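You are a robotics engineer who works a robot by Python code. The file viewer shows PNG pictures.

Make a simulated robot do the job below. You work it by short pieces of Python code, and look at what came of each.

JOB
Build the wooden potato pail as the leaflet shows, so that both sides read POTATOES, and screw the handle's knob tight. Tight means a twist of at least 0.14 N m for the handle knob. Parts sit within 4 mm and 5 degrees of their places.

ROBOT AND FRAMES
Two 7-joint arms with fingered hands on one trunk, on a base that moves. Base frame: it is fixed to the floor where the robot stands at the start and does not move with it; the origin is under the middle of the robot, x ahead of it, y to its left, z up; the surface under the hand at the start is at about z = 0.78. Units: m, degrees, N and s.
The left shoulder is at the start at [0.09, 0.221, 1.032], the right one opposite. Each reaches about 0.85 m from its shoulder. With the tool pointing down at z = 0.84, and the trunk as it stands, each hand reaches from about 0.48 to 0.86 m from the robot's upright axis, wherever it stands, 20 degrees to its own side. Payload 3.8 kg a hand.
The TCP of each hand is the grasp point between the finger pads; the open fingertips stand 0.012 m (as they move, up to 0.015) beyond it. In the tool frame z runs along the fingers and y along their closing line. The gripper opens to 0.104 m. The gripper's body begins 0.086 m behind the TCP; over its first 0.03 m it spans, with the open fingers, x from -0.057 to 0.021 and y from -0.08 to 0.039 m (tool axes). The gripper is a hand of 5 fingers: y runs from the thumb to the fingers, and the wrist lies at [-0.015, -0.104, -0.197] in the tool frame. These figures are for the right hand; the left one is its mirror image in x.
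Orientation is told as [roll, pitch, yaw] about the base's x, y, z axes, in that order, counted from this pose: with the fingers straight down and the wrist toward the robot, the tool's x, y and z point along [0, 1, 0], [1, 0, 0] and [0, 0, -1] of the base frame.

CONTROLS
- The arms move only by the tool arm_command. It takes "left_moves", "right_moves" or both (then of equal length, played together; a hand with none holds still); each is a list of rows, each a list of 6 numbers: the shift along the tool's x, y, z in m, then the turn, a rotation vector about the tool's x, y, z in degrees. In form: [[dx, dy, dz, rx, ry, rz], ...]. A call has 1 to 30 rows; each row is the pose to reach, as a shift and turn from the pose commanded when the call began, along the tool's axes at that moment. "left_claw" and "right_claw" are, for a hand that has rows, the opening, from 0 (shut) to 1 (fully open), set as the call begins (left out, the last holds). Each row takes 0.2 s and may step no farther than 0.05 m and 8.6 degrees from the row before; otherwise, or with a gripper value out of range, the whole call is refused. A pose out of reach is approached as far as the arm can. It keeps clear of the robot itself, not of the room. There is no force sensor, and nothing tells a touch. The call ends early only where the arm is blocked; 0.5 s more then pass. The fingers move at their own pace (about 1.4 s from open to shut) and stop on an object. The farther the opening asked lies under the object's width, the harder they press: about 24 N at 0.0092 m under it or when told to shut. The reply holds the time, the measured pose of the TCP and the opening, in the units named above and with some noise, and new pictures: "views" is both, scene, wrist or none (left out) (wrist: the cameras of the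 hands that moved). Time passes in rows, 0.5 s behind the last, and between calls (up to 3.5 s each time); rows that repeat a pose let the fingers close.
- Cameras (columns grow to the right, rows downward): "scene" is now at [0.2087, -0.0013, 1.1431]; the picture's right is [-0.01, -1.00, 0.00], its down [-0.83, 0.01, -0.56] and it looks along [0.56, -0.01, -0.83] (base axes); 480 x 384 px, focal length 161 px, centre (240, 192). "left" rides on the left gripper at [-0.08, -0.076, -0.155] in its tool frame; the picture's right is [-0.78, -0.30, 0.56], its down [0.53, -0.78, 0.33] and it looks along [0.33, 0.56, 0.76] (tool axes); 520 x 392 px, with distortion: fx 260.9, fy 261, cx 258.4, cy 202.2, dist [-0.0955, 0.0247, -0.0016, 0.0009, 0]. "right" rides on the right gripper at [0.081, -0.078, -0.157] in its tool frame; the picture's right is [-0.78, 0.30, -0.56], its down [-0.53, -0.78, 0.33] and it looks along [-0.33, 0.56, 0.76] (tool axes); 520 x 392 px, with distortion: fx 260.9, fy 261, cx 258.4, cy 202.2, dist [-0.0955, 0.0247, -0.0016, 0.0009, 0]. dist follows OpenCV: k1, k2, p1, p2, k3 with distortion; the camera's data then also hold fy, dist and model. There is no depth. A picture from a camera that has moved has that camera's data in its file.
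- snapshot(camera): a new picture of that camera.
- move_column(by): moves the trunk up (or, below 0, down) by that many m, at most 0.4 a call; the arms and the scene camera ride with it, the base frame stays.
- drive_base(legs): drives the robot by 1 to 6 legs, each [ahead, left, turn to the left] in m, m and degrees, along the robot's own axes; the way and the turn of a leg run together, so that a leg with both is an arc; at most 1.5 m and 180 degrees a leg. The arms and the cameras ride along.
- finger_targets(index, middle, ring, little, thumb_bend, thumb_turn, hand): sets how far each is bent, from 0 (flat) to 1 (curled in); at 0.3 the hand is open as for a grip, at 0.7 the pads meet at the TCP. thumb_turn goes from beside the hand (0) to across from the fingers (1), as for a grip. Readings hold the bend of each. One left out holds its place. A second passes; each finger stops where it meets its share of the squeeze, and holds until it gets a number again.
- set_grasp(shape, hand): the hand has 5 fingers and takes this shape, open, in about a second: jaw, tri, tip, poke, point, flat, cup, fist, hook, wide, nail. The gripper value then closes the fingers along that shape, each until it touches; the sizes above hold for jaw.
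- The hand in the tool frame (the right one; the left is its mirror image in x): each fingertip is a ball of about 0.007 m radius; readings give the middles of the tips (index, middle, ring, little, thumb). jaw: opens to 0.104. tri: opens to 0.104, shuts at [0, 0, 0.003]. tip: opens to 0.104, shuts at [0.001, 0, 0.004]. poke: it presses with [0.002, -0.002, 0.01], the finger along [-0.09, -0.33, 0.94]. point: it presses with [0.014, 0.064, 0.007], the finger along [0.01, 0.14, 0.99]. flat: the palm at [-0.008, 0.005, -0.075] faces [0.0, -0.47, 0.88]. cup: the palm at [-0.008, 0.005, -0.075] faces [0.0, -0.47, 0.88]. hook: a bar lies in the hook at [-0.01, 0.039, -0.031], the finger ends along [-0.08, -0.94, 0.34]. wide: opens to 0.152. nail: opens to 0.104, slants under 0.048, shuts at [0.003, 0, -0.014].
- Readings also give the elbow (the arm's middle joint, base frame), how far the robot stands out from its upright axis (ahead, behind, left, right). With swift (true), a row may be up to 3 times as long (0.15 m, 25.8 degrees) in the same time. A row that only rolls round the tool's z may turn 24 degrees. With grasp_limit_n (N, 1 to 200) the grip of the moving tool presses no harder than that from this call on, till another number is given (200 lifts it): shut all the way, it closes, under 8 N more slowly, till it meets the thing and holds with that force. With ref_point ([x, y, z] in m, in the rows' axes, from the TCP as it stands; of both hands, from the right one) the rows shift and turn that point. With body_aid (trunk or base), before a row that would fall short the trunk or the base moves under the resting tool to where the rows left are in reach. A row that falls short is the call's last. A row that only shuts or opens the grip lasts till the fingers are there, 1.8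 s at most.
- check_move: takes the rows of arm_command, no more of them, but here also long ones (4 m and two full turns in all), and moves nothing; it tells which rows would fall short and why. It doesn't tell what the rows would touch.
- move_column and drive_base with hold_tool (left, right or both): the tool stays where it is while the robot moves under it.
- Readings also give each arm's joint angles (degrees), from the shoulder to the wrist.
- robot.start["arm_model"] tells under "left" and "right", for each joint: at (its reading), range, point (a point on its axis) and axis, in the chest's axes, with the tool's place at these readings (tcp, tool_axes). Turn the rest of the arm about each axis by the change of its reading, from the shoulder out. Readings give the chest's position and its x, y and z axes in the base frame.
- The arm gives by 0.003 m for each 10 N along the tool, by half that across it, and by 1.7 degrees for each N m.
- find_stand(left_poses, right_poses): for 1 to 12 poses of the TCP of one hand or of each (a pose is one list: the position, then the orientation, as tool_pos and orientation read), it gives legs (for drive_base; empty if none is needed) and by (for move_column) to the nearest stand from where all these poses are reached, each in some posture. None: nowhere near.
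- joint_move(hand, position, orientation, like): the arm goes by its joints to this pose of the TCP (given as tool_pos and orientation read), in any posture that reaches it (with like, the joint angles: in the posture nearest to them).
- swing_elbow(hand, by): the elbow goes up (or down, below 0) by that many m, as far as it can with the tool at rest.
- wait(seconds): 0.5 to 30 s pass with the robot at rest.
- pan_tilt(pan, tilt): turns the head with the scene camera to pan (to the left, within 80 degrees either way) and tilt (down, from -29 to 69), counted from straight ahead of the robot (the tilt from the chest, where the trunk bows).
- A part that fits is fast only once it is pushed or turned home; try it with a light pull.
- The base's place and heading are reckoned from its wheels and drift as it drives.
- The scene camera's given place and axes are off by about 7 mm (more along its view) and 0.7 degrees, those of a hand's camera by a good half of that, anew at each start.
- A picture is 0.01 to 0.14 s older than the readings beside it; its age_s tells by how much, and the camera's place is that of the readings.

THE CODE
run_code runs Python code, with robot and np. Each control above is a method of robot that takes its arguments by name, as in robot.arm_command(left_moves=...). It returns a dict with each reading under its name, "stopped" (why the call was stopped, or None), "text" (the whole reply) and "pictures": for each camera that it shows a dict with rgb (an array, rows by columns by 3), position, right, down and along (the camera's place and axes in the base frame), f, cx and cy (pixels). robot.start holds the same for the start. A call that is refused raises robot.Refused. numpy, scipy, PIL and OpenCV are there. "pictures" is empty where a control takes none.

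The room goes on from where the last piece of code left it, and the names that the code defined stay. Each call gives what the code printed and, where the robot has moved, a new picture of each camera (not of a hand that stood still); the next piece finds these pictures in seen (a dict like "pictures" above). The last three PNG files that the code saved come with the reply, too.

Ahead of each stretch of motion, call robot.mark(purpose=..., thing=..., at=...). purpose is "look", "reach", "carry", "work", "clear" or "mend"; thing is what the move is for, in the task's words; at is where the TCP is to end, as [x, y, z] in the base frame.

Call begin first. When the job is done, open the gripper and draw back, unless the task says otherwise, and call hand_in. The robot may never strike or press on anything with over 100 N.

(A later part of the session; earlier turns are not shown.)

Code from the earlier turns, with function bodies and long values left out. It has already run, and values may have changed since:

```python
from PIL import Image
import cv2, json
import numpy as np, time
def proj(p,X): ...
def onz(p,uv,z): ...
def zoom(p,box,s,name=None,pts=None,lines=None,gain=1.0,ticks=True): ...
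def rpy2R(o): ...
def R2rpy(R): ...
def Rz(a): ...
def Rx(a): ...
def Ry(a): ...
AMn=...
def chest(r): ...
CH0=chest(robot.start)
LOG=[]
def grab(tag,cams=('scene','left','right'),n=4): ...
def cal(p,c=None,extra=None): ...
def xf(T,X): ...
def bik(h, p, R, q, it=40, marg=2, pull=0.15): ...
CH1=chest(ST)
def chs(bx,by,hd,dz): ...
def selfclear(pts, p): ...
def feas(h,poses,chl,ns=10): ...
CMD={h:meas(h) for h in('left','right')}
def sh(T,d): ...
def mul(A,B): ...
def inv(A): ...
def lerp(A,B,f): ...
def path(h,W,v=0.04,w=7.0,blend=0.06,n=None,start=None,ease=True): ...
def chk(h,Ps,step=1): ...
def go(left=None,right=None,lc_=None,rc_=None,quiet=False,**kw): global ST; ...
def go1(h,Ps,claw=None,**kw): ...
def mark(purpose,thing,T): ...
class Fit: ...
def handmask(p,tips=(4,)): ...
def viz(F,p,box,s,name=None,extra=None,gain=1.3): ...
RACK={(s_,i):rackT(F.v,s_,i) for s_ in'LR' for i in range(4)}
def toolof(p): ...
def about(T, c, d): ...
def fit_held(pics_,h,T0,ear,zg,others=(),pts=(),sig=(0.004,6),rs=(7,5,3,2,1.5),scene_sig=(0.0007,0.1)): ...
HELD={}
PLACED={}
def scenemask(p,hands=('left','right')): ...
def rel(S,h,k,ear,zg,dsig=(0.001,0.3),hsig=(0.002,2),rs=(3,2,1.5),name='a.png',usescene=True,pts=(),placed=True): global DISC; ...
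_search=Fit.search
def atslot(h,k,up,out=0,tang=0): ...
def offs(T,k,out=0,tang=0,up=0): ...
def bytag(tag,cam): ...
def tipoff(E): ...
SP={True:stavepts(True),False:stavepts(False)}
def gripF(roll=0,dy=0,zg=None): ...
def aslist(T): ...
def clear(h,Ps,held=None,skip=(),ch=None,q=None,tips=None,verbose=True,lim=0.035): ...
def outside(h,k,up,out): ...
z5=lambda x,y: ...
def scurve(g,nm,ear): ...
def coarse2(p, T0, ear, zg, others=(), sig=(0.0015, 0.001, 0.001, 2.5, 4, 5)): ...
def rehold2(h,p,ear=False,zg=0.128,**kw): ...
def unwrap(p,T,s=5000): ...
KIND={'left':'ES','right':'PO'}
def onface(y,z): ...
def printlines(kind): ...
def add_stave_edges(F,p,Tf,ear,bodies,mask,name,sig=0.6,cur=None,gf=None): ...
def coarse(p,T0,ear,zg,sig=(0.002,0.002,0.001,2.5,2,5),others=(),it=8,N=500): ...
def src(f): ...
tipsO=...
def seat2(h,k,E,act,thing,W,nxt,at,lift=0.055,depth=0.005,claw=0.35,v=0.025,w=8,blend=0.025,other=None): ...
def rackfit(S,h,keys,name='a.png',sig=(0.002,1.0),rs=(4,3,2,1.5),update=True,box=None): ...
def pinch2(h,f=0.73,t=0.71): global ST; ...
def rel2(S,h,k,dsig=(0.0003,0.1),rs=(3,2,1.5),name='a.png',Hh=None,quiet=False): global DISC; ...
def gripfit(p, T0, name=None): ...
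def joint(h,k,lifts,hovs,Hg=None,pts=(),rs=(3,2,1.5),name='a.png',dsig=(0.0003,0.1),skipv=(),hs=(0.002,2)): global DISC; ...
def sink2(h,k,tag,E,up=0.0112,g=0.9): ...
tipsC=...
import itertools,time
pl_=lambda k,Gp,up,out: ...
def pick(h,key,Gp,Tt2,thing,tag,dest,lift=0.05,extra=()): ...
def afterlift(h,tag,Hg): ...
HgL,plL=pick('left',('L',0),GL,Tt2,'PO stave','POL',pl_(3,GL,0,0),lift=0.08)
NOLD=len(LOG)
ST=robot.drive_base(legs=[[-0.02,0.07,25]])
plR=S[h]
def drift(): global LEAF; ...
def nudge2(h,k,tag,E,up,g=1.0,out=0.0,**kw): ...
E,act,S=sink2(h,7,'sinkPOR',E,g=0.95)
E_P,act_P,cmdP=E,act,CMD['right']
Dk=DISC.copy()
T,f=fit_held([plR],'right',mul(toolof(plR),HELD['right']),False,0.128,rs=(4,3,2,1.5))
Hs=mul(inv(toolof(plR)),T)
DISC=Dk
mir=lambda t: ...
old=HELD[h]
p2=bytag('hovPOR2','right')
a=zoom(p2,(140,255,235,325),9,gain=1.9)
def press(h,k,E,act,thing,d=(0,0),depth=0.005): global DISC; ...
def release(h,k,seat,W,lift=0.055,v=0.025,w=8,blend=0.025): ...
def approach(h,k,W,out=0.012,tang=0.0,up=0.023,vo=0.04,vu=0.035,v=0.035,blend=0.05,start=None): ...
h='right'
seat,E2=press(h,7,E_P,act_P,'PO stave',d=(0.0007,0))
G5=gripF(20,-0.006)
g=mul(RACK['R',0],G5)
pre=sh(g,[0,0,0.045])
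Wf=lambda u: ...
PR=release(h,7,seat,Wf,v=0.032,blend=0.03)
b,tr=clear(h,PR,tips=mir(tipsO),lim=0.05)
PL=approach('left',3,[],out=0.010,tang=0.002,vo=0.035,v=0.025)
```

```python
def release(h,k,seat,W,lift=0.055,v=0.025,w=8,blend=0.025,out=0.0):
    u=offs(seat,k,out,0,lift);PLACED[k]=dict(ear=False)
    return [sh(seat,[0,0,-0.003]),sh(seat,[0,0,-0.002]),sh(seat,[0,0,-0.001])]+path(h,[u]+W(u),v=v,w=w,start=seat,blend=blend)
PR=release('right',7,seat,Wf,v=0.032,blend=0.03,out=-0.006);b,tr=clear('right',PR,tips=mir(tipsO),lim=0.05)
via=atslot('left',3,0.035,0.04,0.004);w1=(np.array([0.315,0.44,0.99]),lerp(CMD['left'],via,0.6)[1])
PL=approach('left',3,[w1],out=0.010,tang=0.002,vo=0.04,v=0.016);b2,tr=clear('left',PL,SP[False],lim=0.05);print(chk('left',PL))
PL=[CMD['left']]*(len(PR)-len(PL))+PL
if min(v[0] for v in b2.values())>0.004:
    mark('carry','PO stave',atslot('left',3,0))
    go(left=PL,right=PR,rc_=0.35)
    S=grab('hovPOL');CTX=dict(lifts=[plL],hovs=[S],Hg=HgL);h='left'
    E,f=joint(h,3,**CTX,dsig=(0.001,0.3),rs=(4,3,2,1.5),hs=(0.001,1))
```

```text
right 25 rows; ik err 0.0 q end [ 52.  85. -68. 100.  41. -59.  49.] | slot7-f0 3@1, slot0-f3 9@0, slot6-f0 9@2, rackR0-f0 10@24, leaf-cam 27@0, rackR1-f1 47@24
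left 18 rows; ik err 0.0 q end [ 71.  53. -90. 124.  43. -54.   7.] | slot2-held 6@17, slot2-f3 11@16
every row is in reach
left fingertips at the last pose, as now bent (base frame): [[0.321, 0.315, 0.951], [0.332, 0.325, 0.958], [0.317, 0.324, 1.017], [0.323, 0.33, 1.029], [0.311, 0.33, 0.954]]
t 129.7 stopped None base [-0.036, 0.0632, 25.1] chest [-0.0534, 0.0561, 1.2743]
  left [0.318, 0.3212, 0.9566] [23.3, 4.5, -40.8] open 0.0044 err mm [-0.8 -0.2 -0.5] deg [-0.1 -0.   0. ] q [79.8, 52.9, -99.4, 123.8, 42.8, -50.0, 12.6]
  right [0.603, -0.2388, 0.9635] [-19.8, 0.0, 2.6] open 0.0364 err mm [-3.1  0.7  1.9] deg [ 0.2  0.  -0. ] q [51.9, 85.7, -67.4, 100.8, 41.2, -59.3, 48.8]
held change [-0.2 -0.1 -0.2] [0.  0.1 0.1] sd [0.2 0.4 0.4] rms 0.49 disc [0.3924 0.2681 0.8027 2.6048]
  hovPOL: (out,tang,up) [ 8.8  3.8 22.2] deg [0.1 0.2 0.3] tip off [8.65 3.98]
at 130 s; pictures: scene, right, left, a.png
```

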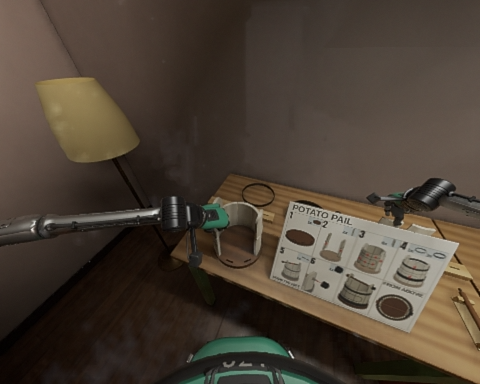

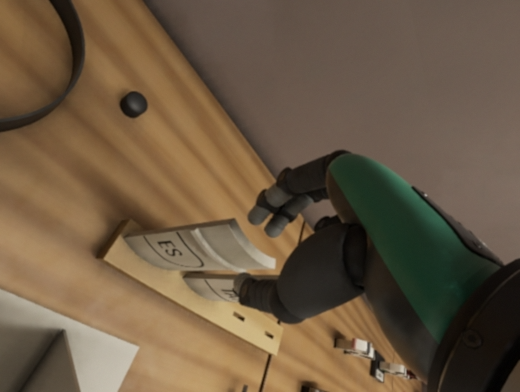

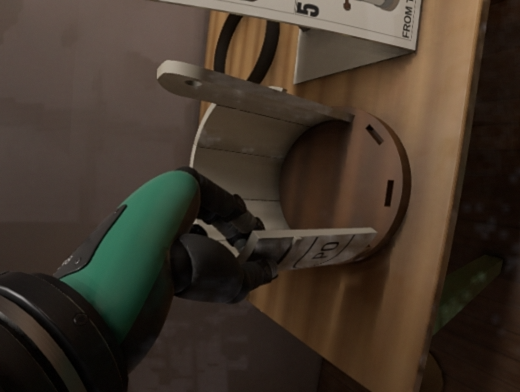

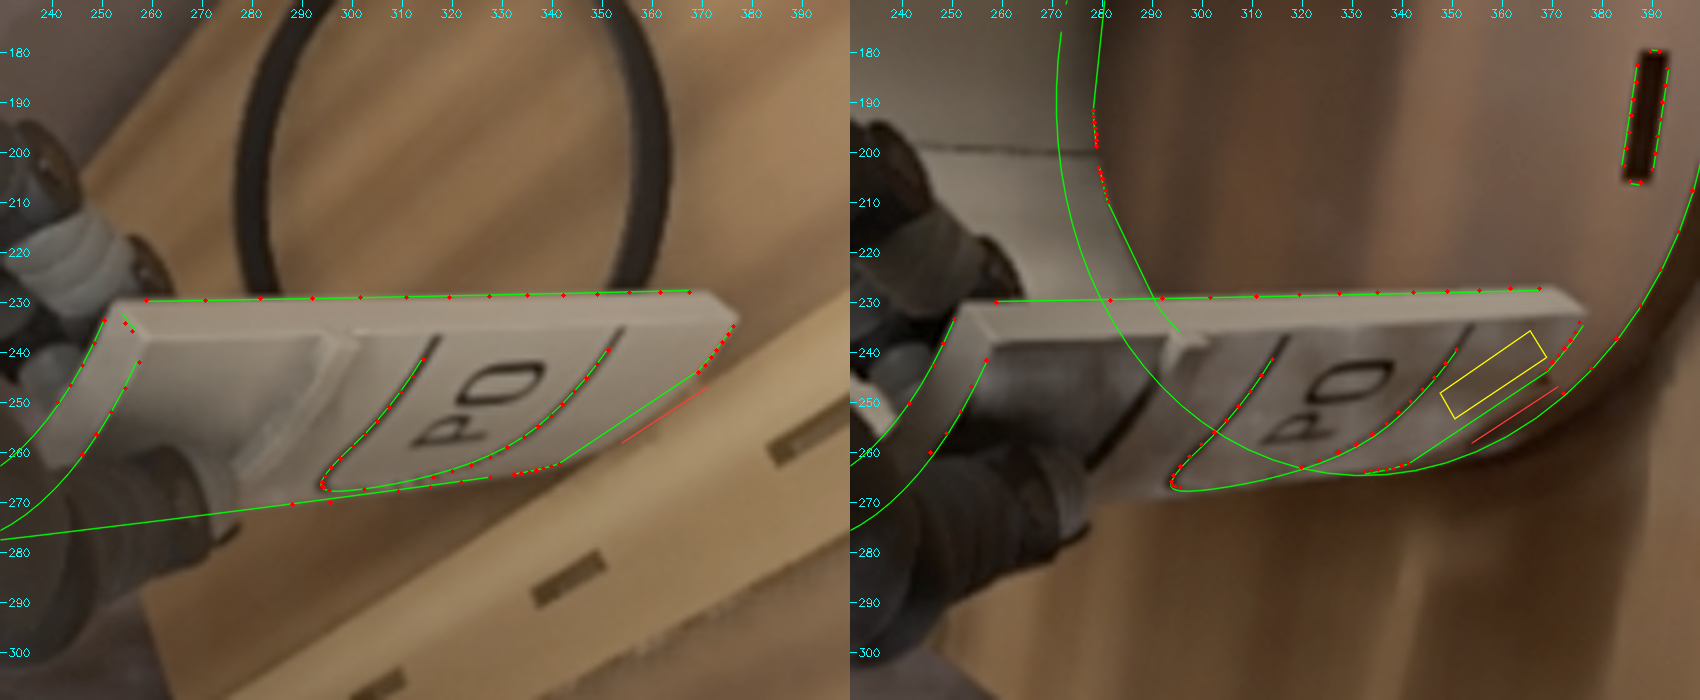

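```python
SR=S
E,S=nudge2(h,3,'hovPOL2',E,0.0187,out=0.0003,dsig=(0.001,0.3),hs=(0.0007,0.7))
```

```text
held change [-0.1 -0.1 -0.1] [ 0.   0.1 -0. ] sd [0.2 0.3 0.3] rms 0.45 disc [0.3925 0.2685 0.8027 2.5585]
  hovPOL: (out,tang,up) [ 8.6  3.8 22.1] deg [0.1 0.3 0.3] tip off [8.42 4.  ]
  hovPOL2: (out,tang,up) [ 0.5  0.  17.4] deg [0.1 0.3 0.3] tip off [0.37 0.24]
at 131 s; pictures: scene, left, a.png, b.png
```

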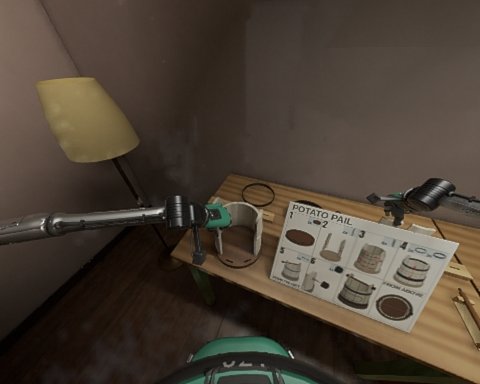

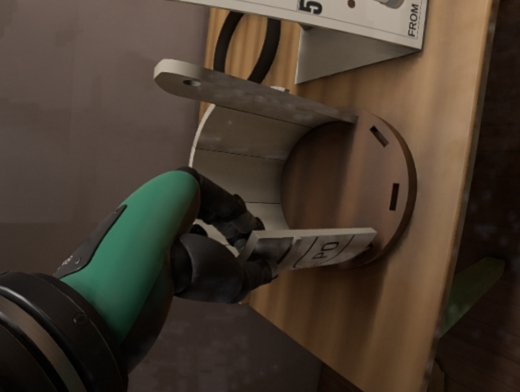

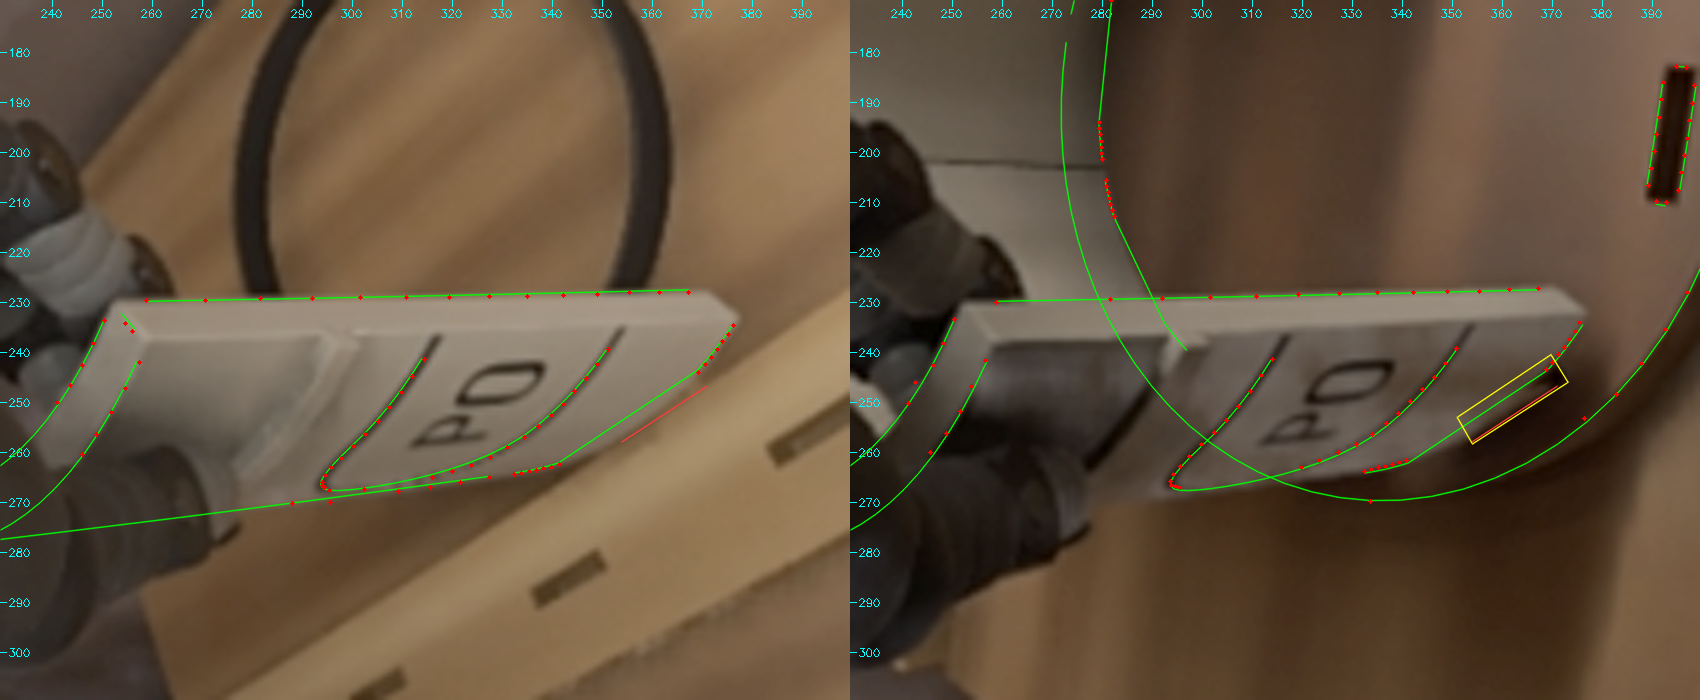

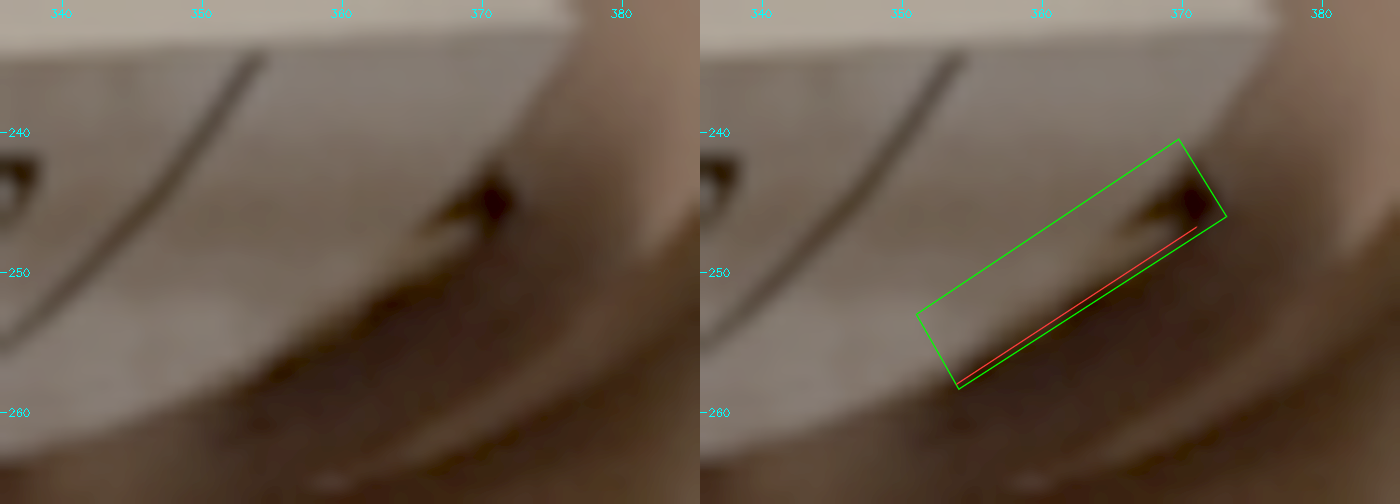

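```python
E,act,S=sink2(h,3,'sinkPOL',E,g=0.7);print(ST[h+'_fingertips'])
```

```text
in slot frame (out,tang,up) mm [-0.   0.3 11.2] deg [0.9 0.4 0.1] | shift in hand [-0.3  1.6  0.1] [ 0.8  0.2 -0.3] | disc moved [-0.1 -0.1 -0. ] -0.02 | rms 0.42 med 0.22 sd [0.4 0.6 0.7]
   placed 2 [ 0. -0.  0.] [0.  0.4 0.1]   placed 6 [ 0.  -0.1 -0.3] [0.2 0.  0.2]   placed 1 [ 0. -0.  0.] [0.  0.7 0. ]   placed 0 [ 0.3 -0.1  0.4] [-0.3  0.1  0.6]   placed 7 [0.  0.1 0.3] [ 0.1  0.3 -0.3]
fit vs cmd (array([ 0.7,  0.7, -0.1]), array([0.04, 0.03, 0.02]))
[[-0.0055, 0.0066, 0.0034], [0.0104, 0.0083, 0.0031], [0.0249, -0.0069, -0.0556], [0.0368, -0.0077, -0.0615], [0.0, -0.0116, 0.0035]]
at 132 s; pictures: scene, left, a.png
```

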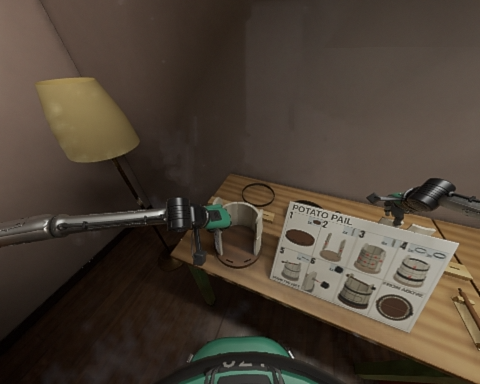

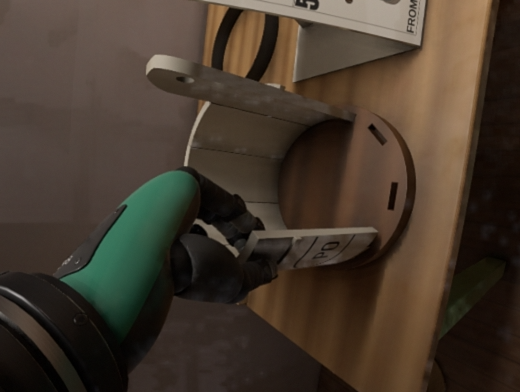

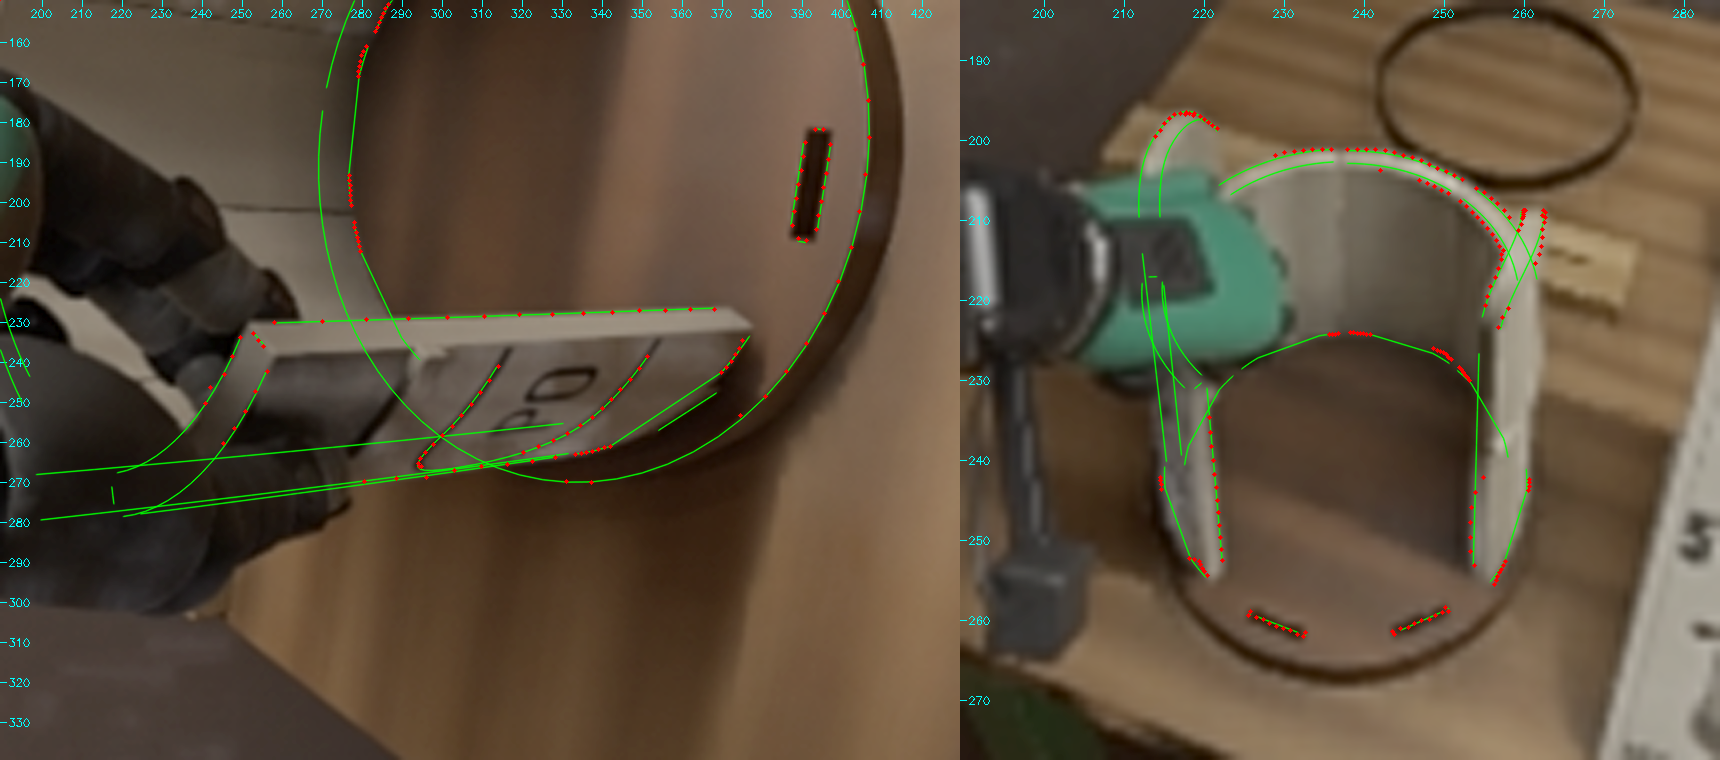

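```python
E_L,act_L,cmdL=E,act,CMD['left']
pA=bytag('postDrive','right');pB=bytag('prePO','left');pC=bytag('preTATO','left');pD=bytag('hovPOL','right')
Image.fromarray(np.hstack([zoom(pA,(0,80,190,340),4,gain=1.4),zoom(pB,(330,0,520,260),4,gain=1.4)])).save('a.png')
Image.fromarray(np.hstack([zoom(pC,(245,115,385,255),6,gain=1.4),zoom(pD,(0,0,160,140),6,gain=1.4)])).save('b.png')
print([(p['tag'],p['cam']) for p in LOG if p['cam']!='scene'])
```

```text
[('start', 'left'), ('start', 'right'), ('up', 'left'), ('up', 'right'), ('preEar', 'left'), ('preEar', 'right'), ('atEar', 'left'), ('atEar', 'right'), ('closedEar', 'left'), ('closedEar', 'right'), ('liftEar', 'left'), ('liftEar', 'right'), ('hovEarL', 'left'), ('inEarL', 'left'), ('hov2EarL', 'left'), ('in2EarL', 'left'), ('pressEarL', 'left'), ('pullEarL', 'left'), ('clrEarL', 'left'), ('in3EarL', 'left'), ('in4EarL', 'left'), ('hov5EarL', 'left'), ('hov6EarL', 'left'), ('rwait', 'right'), ('hov7EarL', 'left'), ('w0', 'left'), ('w0', 'right'), ('w1', 'left'), ('w1', 'right'), ('w2', 'left'), ('w2', 'right'), ('w3', 'left'), ('w3', 'right'), ('w4', 'left'), ('w4', 'right'), ('w5', 'left'), ('w5', 'right'), ('f0', 'left'), ('f1', 'left'), ('f1', 'right'), ('f2', 'left'), ('f2', 'right'), ('f3', 'left'), ('f3', 'right'), ('hov8EarL', 'left'), ('hov9EarL', 'left'), ('in9EarL', 'left'), ('hov10EarL', 'left'), ('hov11EarL', 'left'), ('hov12EarL', 'left'), ('hov12b', 'left'), ('in12EarL', 'left'), ('press2EarL', 'left'), ('press3EarL', 'left'), ('pull2EarL', 'left'), ('relEarL', 'left'), ('rwait2', 'right'), ('hovEarR', 'left'), ('hovEarR', 'right'), ('hov2EarR', 'right'), ('inEarR', 'right'), ('relEarR', 'right'), ('pre', 'left'), ('atES', 'left'), ('atES', 'right'), ('outES', 'left'), ('outES', 'right'), ('hovES', 'left'),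 ('rwait3', 'right'), ('resume', 'left'), ('resume', 'right'), ('hovES2', 'left'), ('sinkES', 'left'), ('seat1', 'left'), ('preTATO', 'left'), ('atTATO', 'left'), ('liftTATO', 'left'), ('hovTATO', 'left'), ('hovTATO2', 'left'), ('hovTATO3', 'left'), ('sinkTATO', 'left'), ('seat0', 'left'), ('prePO', 'left'), ('atPOL', 'left'), ('liftPOL', 'left'), ('preDrive', 'left'), ('preDrive', 'right'), ('postDrive', 'left'), ('postDrive', 'right'), ('hovPOR', 'right'), ('hovPOR2', 'right'), ('sinkPOR', 'right'), ('seat7', 'right'), ('hovPOL', 'left'), ('hovPOL', 'right'), ('hovPOL2', 'left'), ('sinkPOL', 'left')]
at 132 s; pictures: a.png, b.png
```

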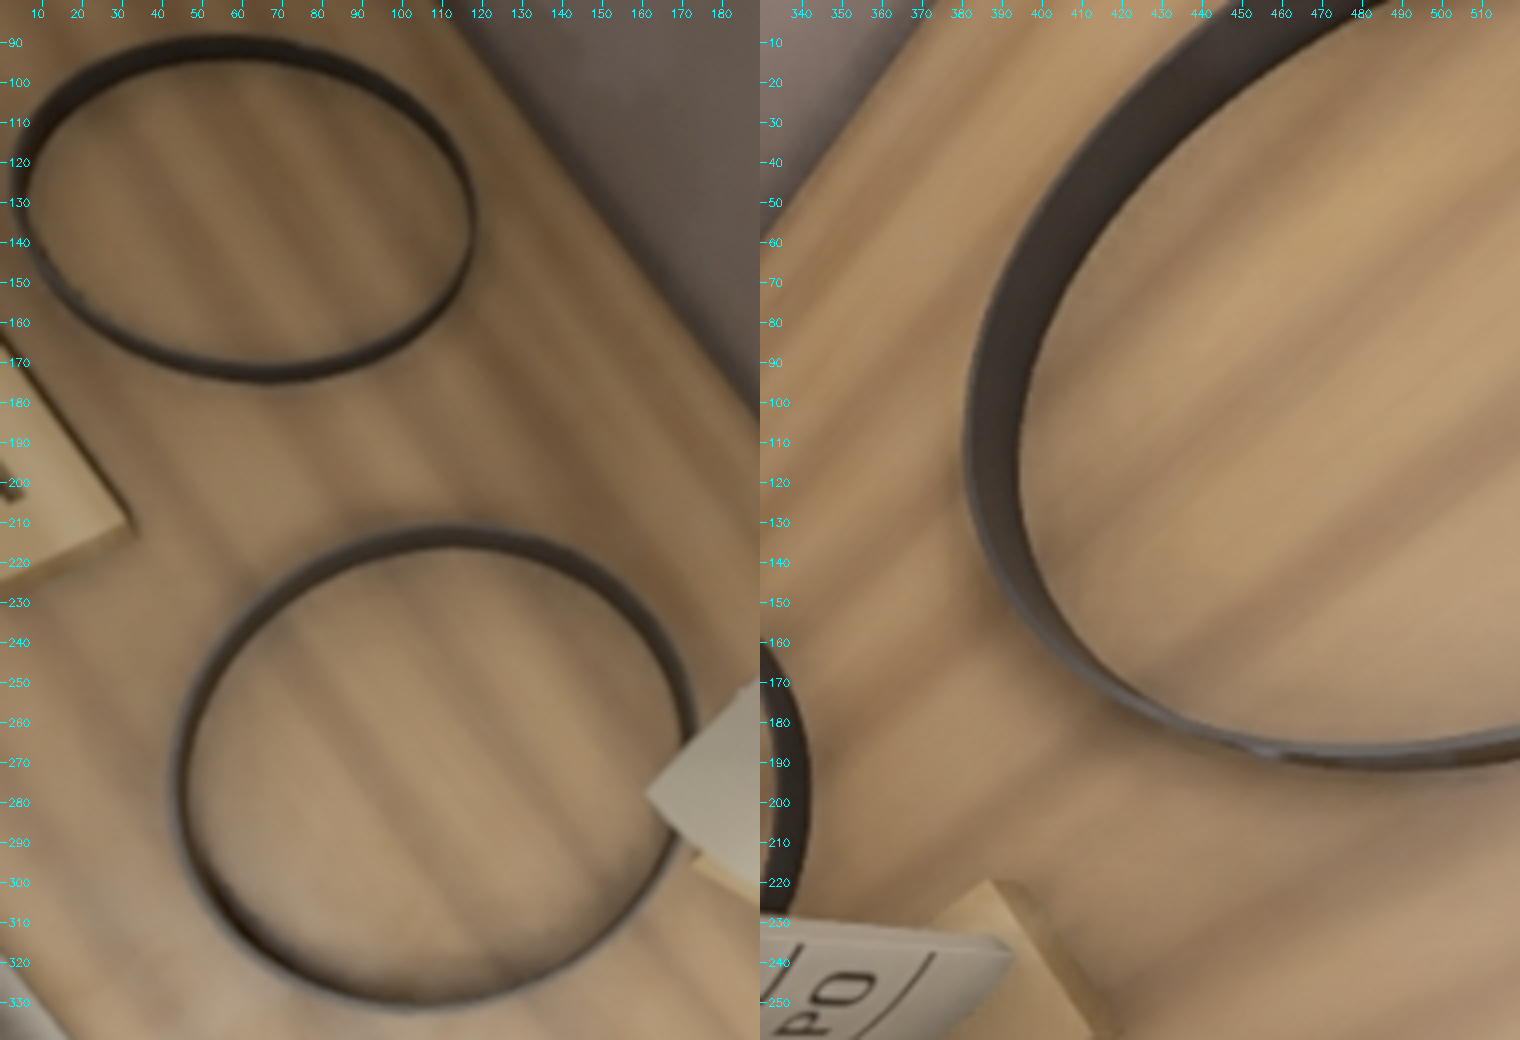

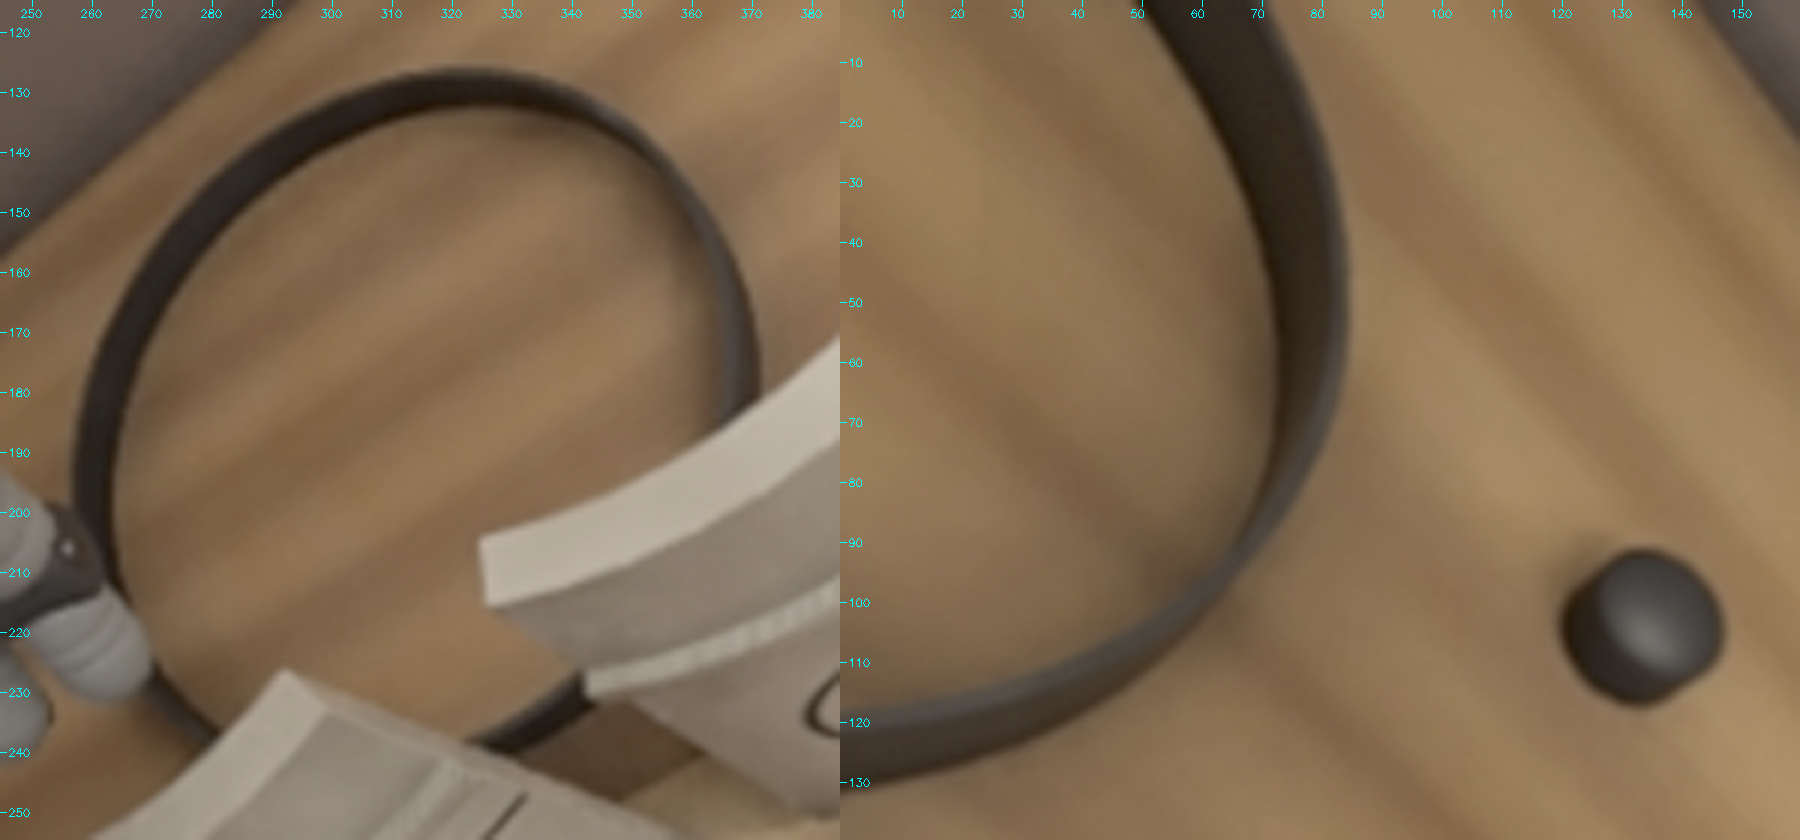

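```python
B=drift();print(B[0],R2rpy(B[1]@rpy2R([0,0,0])))
IDX={id(p):i for i,p in enumerate(LOG)}
isold=lambda p:IDX.get(id(p),1e9)<NOLD
TH=np.radians(np.arange(0,360,6.0))
def circ(R,z,th=TH): return np.c_[R*np.cos(th),R*np.sin(th),np.full(len(th),z)]
def hcurves(g):  # g: Ri(bottom), th, H, taper
    Ri,t,H,tp=g;return dict(ob=circ(Ri+t,0),ot=circ(Ri+t-tp*H,H),ib=circ(Ri,0),it=circ(Ri-tp*H,H))
def add_hoop(F,p,Tf,gf,mask,sig=0.5,inner=True):
    q=F.cam(p);T=Tf(F.v);C=hcurves(gf(F.v));U={k:proj(q,xf(T,c)) for k,c in C.items()}
    z=(xf(T,C['ot'])-q['position'])@q['along'];H_,W_=p['rgb'].shape[:2]
    d=lambda P,uv:np.array([cv2.pointPolygonTest(P.astype(np.float32),(float(a),float(b)),True) for a,b in uv])
    vis=dict(ob=d(U['ot'],U['ob'])<0,ot=d(U['ob'],U['ot'])<0,ib=d(U['it'],U['ib'])>0,it=d(U['ib'],U['it'])>0)
    for k in C:
        if not inner and k[0]=='i':continue
        v_=vis[k]&(z>0.03)&(U[k]>6).all(1)&(U[k][:,0]<W_-6)&(U[k][:,1]<H_-6)&mask(U[k],xf(T,C[k]))
        if v_.sum()>2:F.edge(p,(lambda k:lambda v:xf(Tf(v),hcurves(gf(v))[k]))(k),sig,'h'+k,pol=(1 if k[0]=='o' else -1)*HPOL,mask=(lambda v_:lambda uv:v_)(v_),thr=4)
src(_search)
```

```text
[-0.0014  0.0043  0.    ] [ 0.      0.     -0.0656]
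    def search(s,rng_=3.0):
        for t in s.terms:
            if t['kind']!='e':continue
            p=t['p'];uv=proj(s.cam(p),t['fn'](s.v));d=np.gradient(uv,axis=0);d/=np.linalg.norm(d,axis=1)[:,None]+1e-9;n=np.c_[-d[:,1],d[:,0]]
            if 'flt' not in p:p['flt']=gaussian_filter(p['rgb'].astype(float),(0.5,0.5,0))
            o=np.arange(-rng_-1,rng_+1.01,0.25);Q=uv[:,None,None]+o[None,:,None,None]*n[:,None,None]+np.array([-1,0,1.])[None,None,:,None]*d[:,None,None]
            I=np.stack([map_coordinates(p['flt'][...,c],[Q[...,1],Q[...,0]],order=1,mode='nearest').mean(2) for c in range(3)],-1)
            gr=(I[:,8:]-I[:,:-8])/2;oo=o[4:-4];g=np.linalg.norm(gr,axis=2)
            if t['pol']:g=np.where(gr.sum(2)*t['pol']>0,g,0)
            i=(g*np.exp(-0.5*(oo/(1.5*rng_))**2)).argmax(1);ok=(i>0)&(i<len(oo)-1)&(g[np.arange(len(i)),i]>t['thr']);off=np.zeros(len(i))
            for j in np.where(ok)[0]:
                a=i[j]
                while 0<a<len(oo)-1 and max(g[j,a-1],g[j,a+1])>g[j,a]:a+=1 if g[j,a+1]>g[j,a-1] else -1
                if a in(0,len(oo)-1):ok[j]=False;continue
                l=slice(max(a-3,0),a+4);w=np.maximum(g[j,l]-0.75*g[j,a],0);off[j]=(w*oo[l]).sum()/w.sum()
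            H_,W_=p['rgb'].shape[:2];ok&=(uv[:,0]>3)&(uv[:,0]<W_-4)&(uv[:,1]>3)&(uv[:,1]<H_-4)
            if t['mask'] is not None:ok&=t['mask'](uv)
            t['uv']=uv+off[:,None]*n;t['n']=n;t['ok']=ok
at 132 s; pictures: none, as the robot has not moved
```

```python
HPOL=1
def occl(p,old):
    # mask for things in front
    hm=handmask(p,(0,1,4)) if p['cam']!='scene' else scenemask(p)
    return hm
picsW=[('prePO','left'),('preTATO','left'),('liftPOL','left'),('postDrive','right'),('hovPOL','right'),('preDrive','right'),('postDrive','left')]
picsN=[('prePO','left'),('preTATO','left'),('liftPOL','left'),('postDrive','right'),('postDrive','scene'),('hovPOL','scene')]
f=Fit();f.add('zt',0.7825,0.002);f.add('cW',[0.665,0.015],0.02);f.add('cN',[0.73,0.29],0.02);f.add('gW',[0.096,0.003,0.024,0.0],[0.004,0.001,0.005,0.05]);f.add('gN',[0.09,0.003,0.016,0.0],[0.004,0.001,0.005,0.05]);f.add('dr',[B[0][0],B[0][1],-0.07],[0.001,0.001,0.15])
def TfH(n,p):
    def fn(v):
        T=(np.r_[v['c'+n],v['zt'][0]],np.eye(3))
        return mul(inv((np.r_[v['dr'][:2],0],Rz(v['dr'][2]))),T) if isold(p) else T
    return fn
# first guess from picked points
q=cal(pA)
for n,uv,zz in(('W',[(42,277),(112,211),(174,265),(102,332)],0.8),('N',[(2,127),(58,88),(119,133),(66,175)],0.795)):
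    X=np.array([onz(q,u,zz)[:2] for u in uv]);A=np.c_[2*X,np.ones(4)];s_=np.linalg.lstsq(A,(X**2).sum(1),rcond=None)[0];print(n,s_[:2],np.sqrt(s_[2]+s_[:2]@s_[:2]));f.v['c'+n]=s_[:2].copy()
for r_ in(6,4,3,2,1.5):
    f.terms=[]
    for n,pp in(('W',picsW),('N',picsN)):
        for t in pp:
            p=bytag(*t);m=occl(p,0);f.pic(p)
            add_hoop(f,p,TfH(n,p),(lambda n:lambda v:v['g'+n])(n),(lambda m:lambda uv,X:m(uv))(m),sig=0.5 if p['cam']!='scene' else 1.0)
    f.search(r_);f.solve(2)
f.rep(['zt','cW','cN','gW','gN','dr']);FH=f
Image.fromarray(np.hstack([viz(f,pA,(0,80,190,340),4),viz(f,pB,(250,0,520,260),4)])).save('a.png')
```

```text
W [0.6607 0.0157] 0.0986383869084604
N [0.7223 0.284 ] 0.09446938261129514
rms 0.58 med 0.24
zt [0.7771] sd [0.0009]
cW [0.6595 0.0169] sd [0.0007 0.0006]
cN [0.7237 0.2899] sd [0.0009 0.001 ]
gW [0.0957 0.0027 0.0289 0.0068] sd [0.0002 0.0001 0.0004 0.0032]
gN [ 0.0905  0.0029  0.0161 -0.0069] sd [0.0003 0.0002 0.0003 0.0068]
dr [ 0.      0.0027 -0.0642] sd [0.0007 0.0008 0.0737]
at 132 s; pictures: a.png
```

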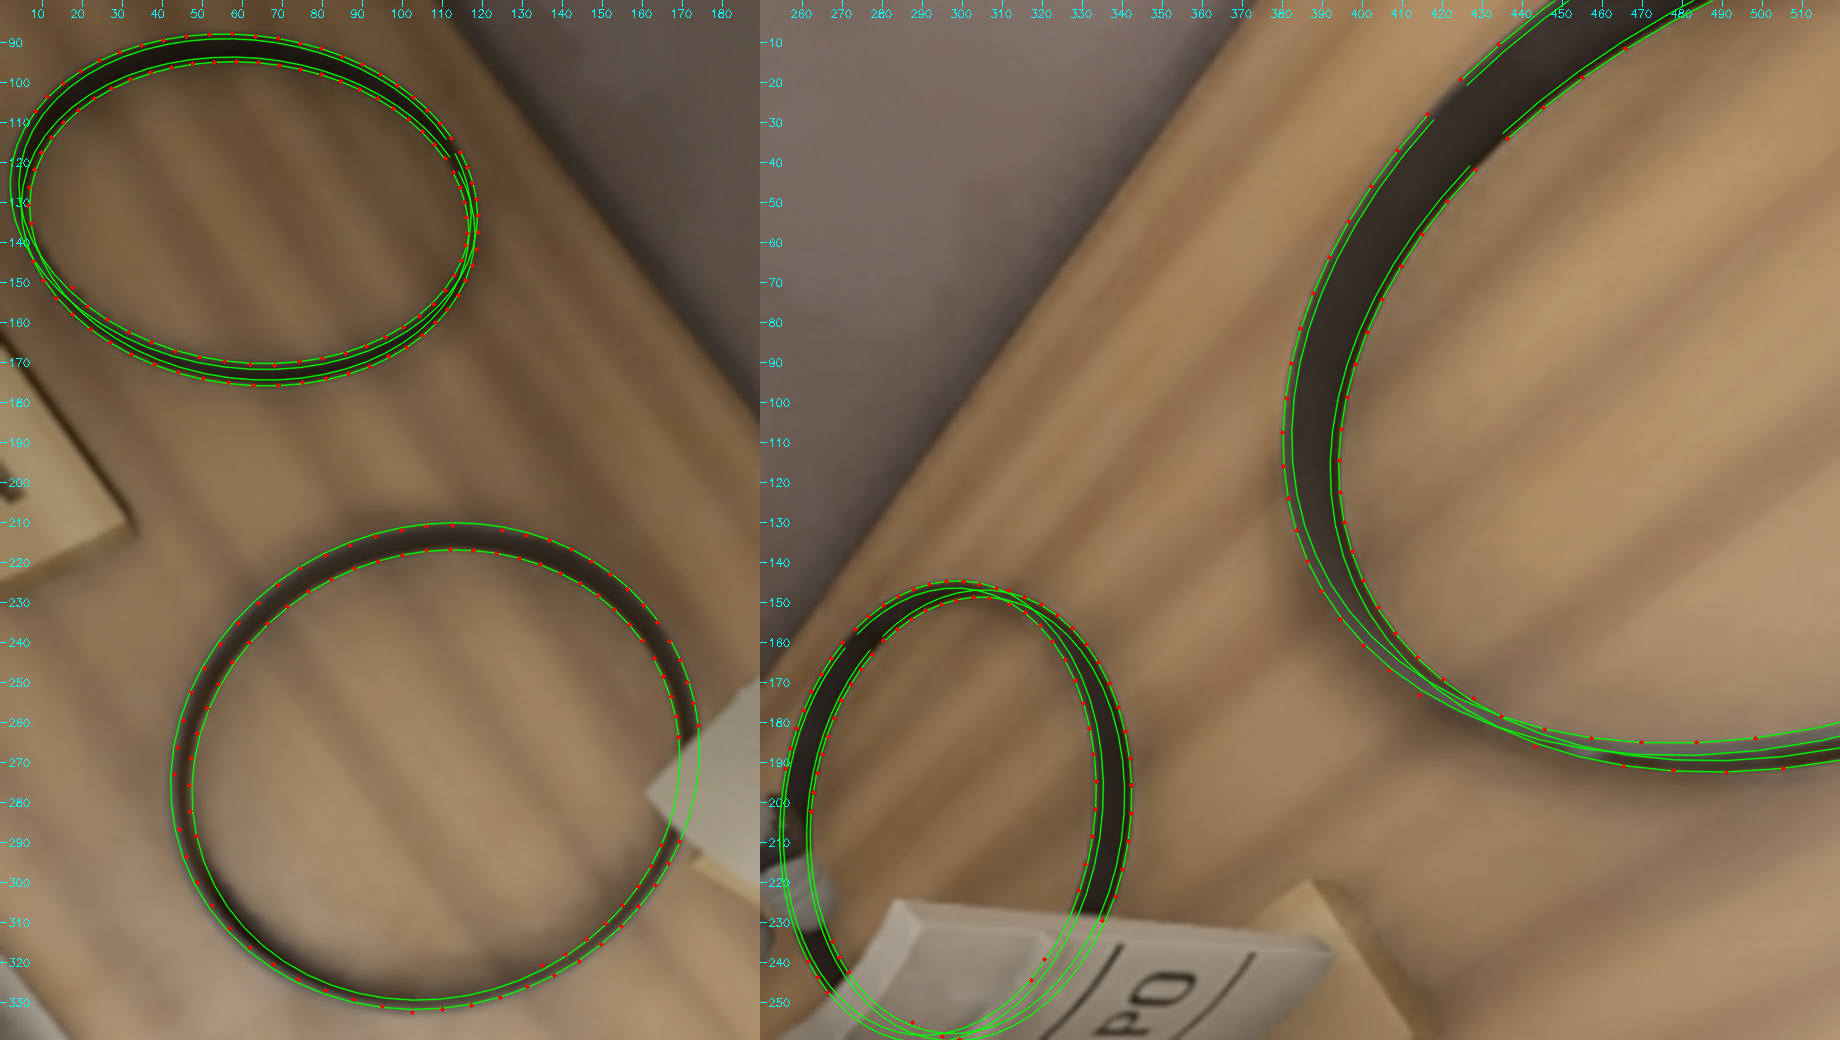

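```python
ZT=0.7795;HW=dict(c=FH.v['cW'].copy(),g=np.array([0.0955,0.0027,0.028,0]));HN=dict(c=FH.v['cN'].copy(),g=np.array([0.090,0.003,0.016,0]))
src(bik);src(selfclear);print(CH0,CH1,AMn['left']['pt'] if 'pt' in AMn['left'] else AMn['left'].keys())
def sideR(a,phi,psi=0):
    # fingers (+y) outward along direction a, tool z leaning inward by phi; psi: lean along the tangent
    return Rz(a)@Rx(psi)@Ry(phi)@rpy2R([0,0,0])
TIP={'right':np.array([-0.011,0.059,0.004]),'left':np.array([0.011,0.059,0.004])}
def sideT(h,c,z,a,phi,psi=0,R=0.1052):
    Rm=sideR(a,phi,psi);p=np.r_[np.array(c[:2])+R*np.array([np.cos(np.radians(a)),np.sin(np.radians(a))]),z];return (p-Rm@TIP[h],Rm)
T=sideT('left',HW['c'],0.8,90,55);print(T[0],T[1][:,2],xf(T,[0.015,-0.104,-0.197]))
```

```text
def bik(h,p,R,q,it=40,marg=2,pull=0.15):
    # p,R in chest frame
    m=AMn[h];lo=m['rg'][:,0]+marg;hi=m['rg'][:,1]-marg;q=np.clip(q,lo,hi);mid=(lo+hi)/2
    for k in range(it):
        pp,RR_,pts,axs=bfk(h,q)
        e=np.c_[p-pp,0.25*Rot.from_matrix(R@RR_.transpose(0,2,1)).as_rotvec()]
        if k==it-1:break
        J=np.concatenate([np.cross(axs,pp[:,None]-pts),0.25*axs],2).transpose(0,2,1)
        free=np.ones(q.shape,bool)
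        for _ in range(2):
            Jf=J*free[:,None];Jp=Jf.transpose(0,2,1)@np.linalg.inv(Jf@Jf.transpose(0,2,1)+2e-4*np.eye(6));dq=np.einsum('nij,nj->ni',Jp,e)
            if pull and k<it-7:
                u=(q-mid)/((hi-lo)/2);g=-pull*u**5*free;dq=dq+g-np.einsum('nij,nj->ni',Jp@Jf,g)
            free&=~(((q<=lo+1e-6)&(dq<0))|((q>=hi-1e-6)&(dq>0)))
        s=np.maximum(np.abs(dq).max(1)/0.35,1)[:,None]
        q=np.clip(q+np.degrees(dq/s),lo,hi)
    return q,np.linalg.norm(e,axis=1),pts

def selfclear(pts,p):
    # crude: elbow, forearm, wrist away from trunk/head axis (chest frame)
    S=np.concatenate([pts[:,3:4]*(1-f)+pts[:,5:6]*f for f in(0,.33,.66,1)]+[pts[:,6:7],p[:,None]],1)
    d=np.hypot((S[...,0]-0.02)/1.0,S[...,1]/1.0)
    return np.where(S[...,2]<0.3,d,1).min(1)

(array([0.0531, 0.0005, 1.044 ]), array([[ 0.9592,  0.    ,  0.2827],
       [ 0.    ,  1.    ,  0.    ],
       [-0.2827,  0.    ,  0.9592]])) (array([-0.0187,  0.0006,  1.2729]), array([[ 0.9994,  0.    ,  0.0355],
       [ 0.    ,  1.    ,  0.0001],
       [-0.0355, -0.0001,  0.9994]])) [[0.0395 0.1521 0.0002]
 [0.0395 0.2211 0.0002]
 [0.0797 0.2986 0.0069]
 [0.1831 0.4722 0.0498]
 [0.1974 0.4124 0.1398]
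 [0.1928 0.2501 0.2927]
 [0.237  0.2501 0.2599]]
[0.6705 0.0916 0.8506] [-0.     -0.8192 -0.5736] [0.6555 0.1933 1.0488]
at 132 s; pictures: none, as the robot has not moved
```

```python
t0=time.time()
L=list(itertools.product((-0.04,0.0,0.04,0.08),(-0.05,0.03,0.1,0.17),(-15,0,15,30),(0.06,0.14,0.22)))
C=[chs(*l) for l in L];zc=ZT+0.019
As=(70,90,110);Ap=(45,60,135)
res={}
for hh,o in(('left',0),('right',180)):
    ps=[aslist(sideT(hh,HW['c'],zc,a+o,55)) for a in As]+[aslist(sideT(hh,DISC,z,a+o,55)) for a in Ap for z in(0.822,1.06)]
    res[hh]=feas(hh,ps,C,ns=6)
m=np.minimum(res['left'][0],res['right'][0]);print(time.time()-t0)
for j,a in enumerate(As):
    print('pick',a,[(L[i],round(m[i,j])) for i in np.argsort(-m[:,j])[:6]])
for j,a in enumerate(Ap):
    s_=m[:,3+2*j:5+2*j].min(1);print('place',a,[(L[i],round(s_[i])) for i in np.argsort(-s_)[:6]])
    for j2,a2 in enumerate(As):
        s2=np.minimum(s_,m[:,j2]);print('    both',a2,[(L[i],round(s2[i])) for i in np.argsort(-s2)[:3]])
```

```text
9.274032831192017
pick 70 [((0.08, 0.1, -15, 0.14), 45), ((0.08, 0.17, -15, 0.14), 40), ((0.08, 0.03, -15, 0.14), 40), ((0.08, 0.03, 0, 0.06), 38), ((0.04, 0.1, -15, 0.14), 37), ((0.04, 0.1, -15, 0.06), 37)]
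pick 90 [((0.08, -0.05, 0, 0.14), 45), ((0.04, 0.03, 0, 0.14), 43), ((0.08, 0.1, 0, 0.14), 43), ((0.0, 0.03, 0, 0.06), 38), ((0.08, 0.03, 0, 0.22), 38), ((0.04, -0.05, 0, 0.14), 36)]
pick 110 [((0.08, -0.05, 15, 0.06), 43), ((0.08, 0.03, 0, 0.06), 39), ((0.08, -0.05, 15, 0.14), 38), ((0.04, -0.05, 15, 0.06), 37), ((0.08, 0.03, 15, 0.06), 36), ((0.08, 0.1, 0, 0.14), 36)]
place 45 [((-0.04, 0.1, -15, 0.22), 24), ((0.0, 0.17, -15, 0.22), 24), ((0.0, 0.17, -15, 0.14), 24), ((-0.04, 0.17, -15, 0.22), 23), ((0.08, 0.03, 0, 0.22), 23), ((0.04, 0.03, 0, 0.22), 22)]
    both 70 [((0.04, 0.03, -15, 0.14), 13), ((0.08, 0.03, -15, 0.22), 12), ((-0.04, -0.05, -15, 0.22), -1)]
    both 90 [((0.08, 0.03, 0, 0.22), 23), ((0.08, -0.05, 15, 0.14), 14), ((0.08, -0.05, 0, 0.22), 8)]
    both 110 [((0.08, -0.05, 15, 0.14), 14), ((0.04, -0.05, 15, 0.14), 7), ((0.08, -0.05, 30, 0.14), 6)]
place 60 [((-0.04, 0.17, -15, 0.22), 31), ((-0.04, 0.1, -15, 0.22), 27), ((0.04, 0.1, -15, 0.22), 27), ((-0.04, 0.17, -15, 0.14), 26), ((-0.04, 0.17, 0, 0.22), 24), ((0.0, 0.1, -15, 0.22), 23)]
    both 70 [((0.08, 0.03, 0, 0.14), 22), ((0.04, 0.17, -15, 0.14), 19), ((0.08, 0.1, -15, 0.22), 19)]
    both 90 [((0.04, 0.03, 0, 0.14), 23), ((0.08, 0.03, 0, 0.14), 22), ((0.08, 0.03, 0, 0.22), 21)]
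    both 110 [((0.08, 0.03, 0, 0.14), 22), ((0.08, -0.05, 15, 0.14), 20), ((0.08, 0.03, 15, 0.22), 17)]
place 135 [((0.0, 0.03, 30, 0.22), 31), ((-0.04, -0.05, 30, 0.22), 31), ((0.04, -0.05, 30, 0.22), 31), ((-0.04, 0.03, 30, 0.22), 28), ((0.0, -0.05, 30, 0.22), 28), ((0.0, 0.03, 30, 0.14), 27)]
    both 70 [((0.08, -0.05, 0, 0.14), 6), ((-0.04, -0.05, -15, 0.06), -1), ((-0.04, -0.05, -15, 0.22), -1)]
    both 90 [((0.08, -0.05, 15, 0.14), 13), ((0.04, -0.05, 15, 0.06), 10), ((0.08, -0.05, 0, 0.14), 6)]
    both 110 [((0.08, -0.05, 30, 0.14), 17), ((0.0, -0.05, 15, 0.06), 16), ((0.08, -0.05, 30, 0.06), 14)]
at 132 s; pictures: none, as the robot has not moved
```

```python
ims=[]
for t,c in(('hovES2','left'),('hovTATO','left'),('hovEarR','right'),('hovEarL','left')):
    p=bytag(t,c);q=cal(p);L=[]
    for x,ci in((0.0,0),(0.1,3),(0.2,1)):
        L+=[(np.c_[np.full(30,x),np.zeros(30),np.linspace(0.2,1.1,30)],ci)]
    L+=[(np.c_[np.linspace(-0.2,0.25,20),np.zeros(20),np.full(20,0.78)],2)]
    L=[(X[(X-q['position'])@q['along']>0.1],ci) for X,ci in L];L=[l for l in L if len(l[0])>1]
    ims.append(zoom(q,(0,0,520,300),2,lines=L,gain=2.0))
Image.fromarray(np.vstack([np.hstack(ims[:2]),np.hstack(ims[2:])])).save('a.png')
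```

```text
at 132 s; pictures: none, as the robot has not moved
```

View a.png

```text
The path a.png is not an absolute path, it should start with `/`. Maybe you meant /a.png?
```

```python
import os;print(os.getcwd(),len(ims),ims[0].shape)
Image.fromarray(np.hstack(ims[:2])).save('a.png');Image.fromarray(np.hstack(ims[2:])).save('b.png')
```

```text
/workdir/runs/start0 4 (600, 1040, 3)
at 132 s; pictures: none, as the robot has not moved
```

```python
Image.fromarray(np.vstack(ims[:2])).save('a.png');Image.fromarray(np.vstack(ims[2:])).save('b.png')
```

```text
at 132 s; pictures: a.png, b.png
```

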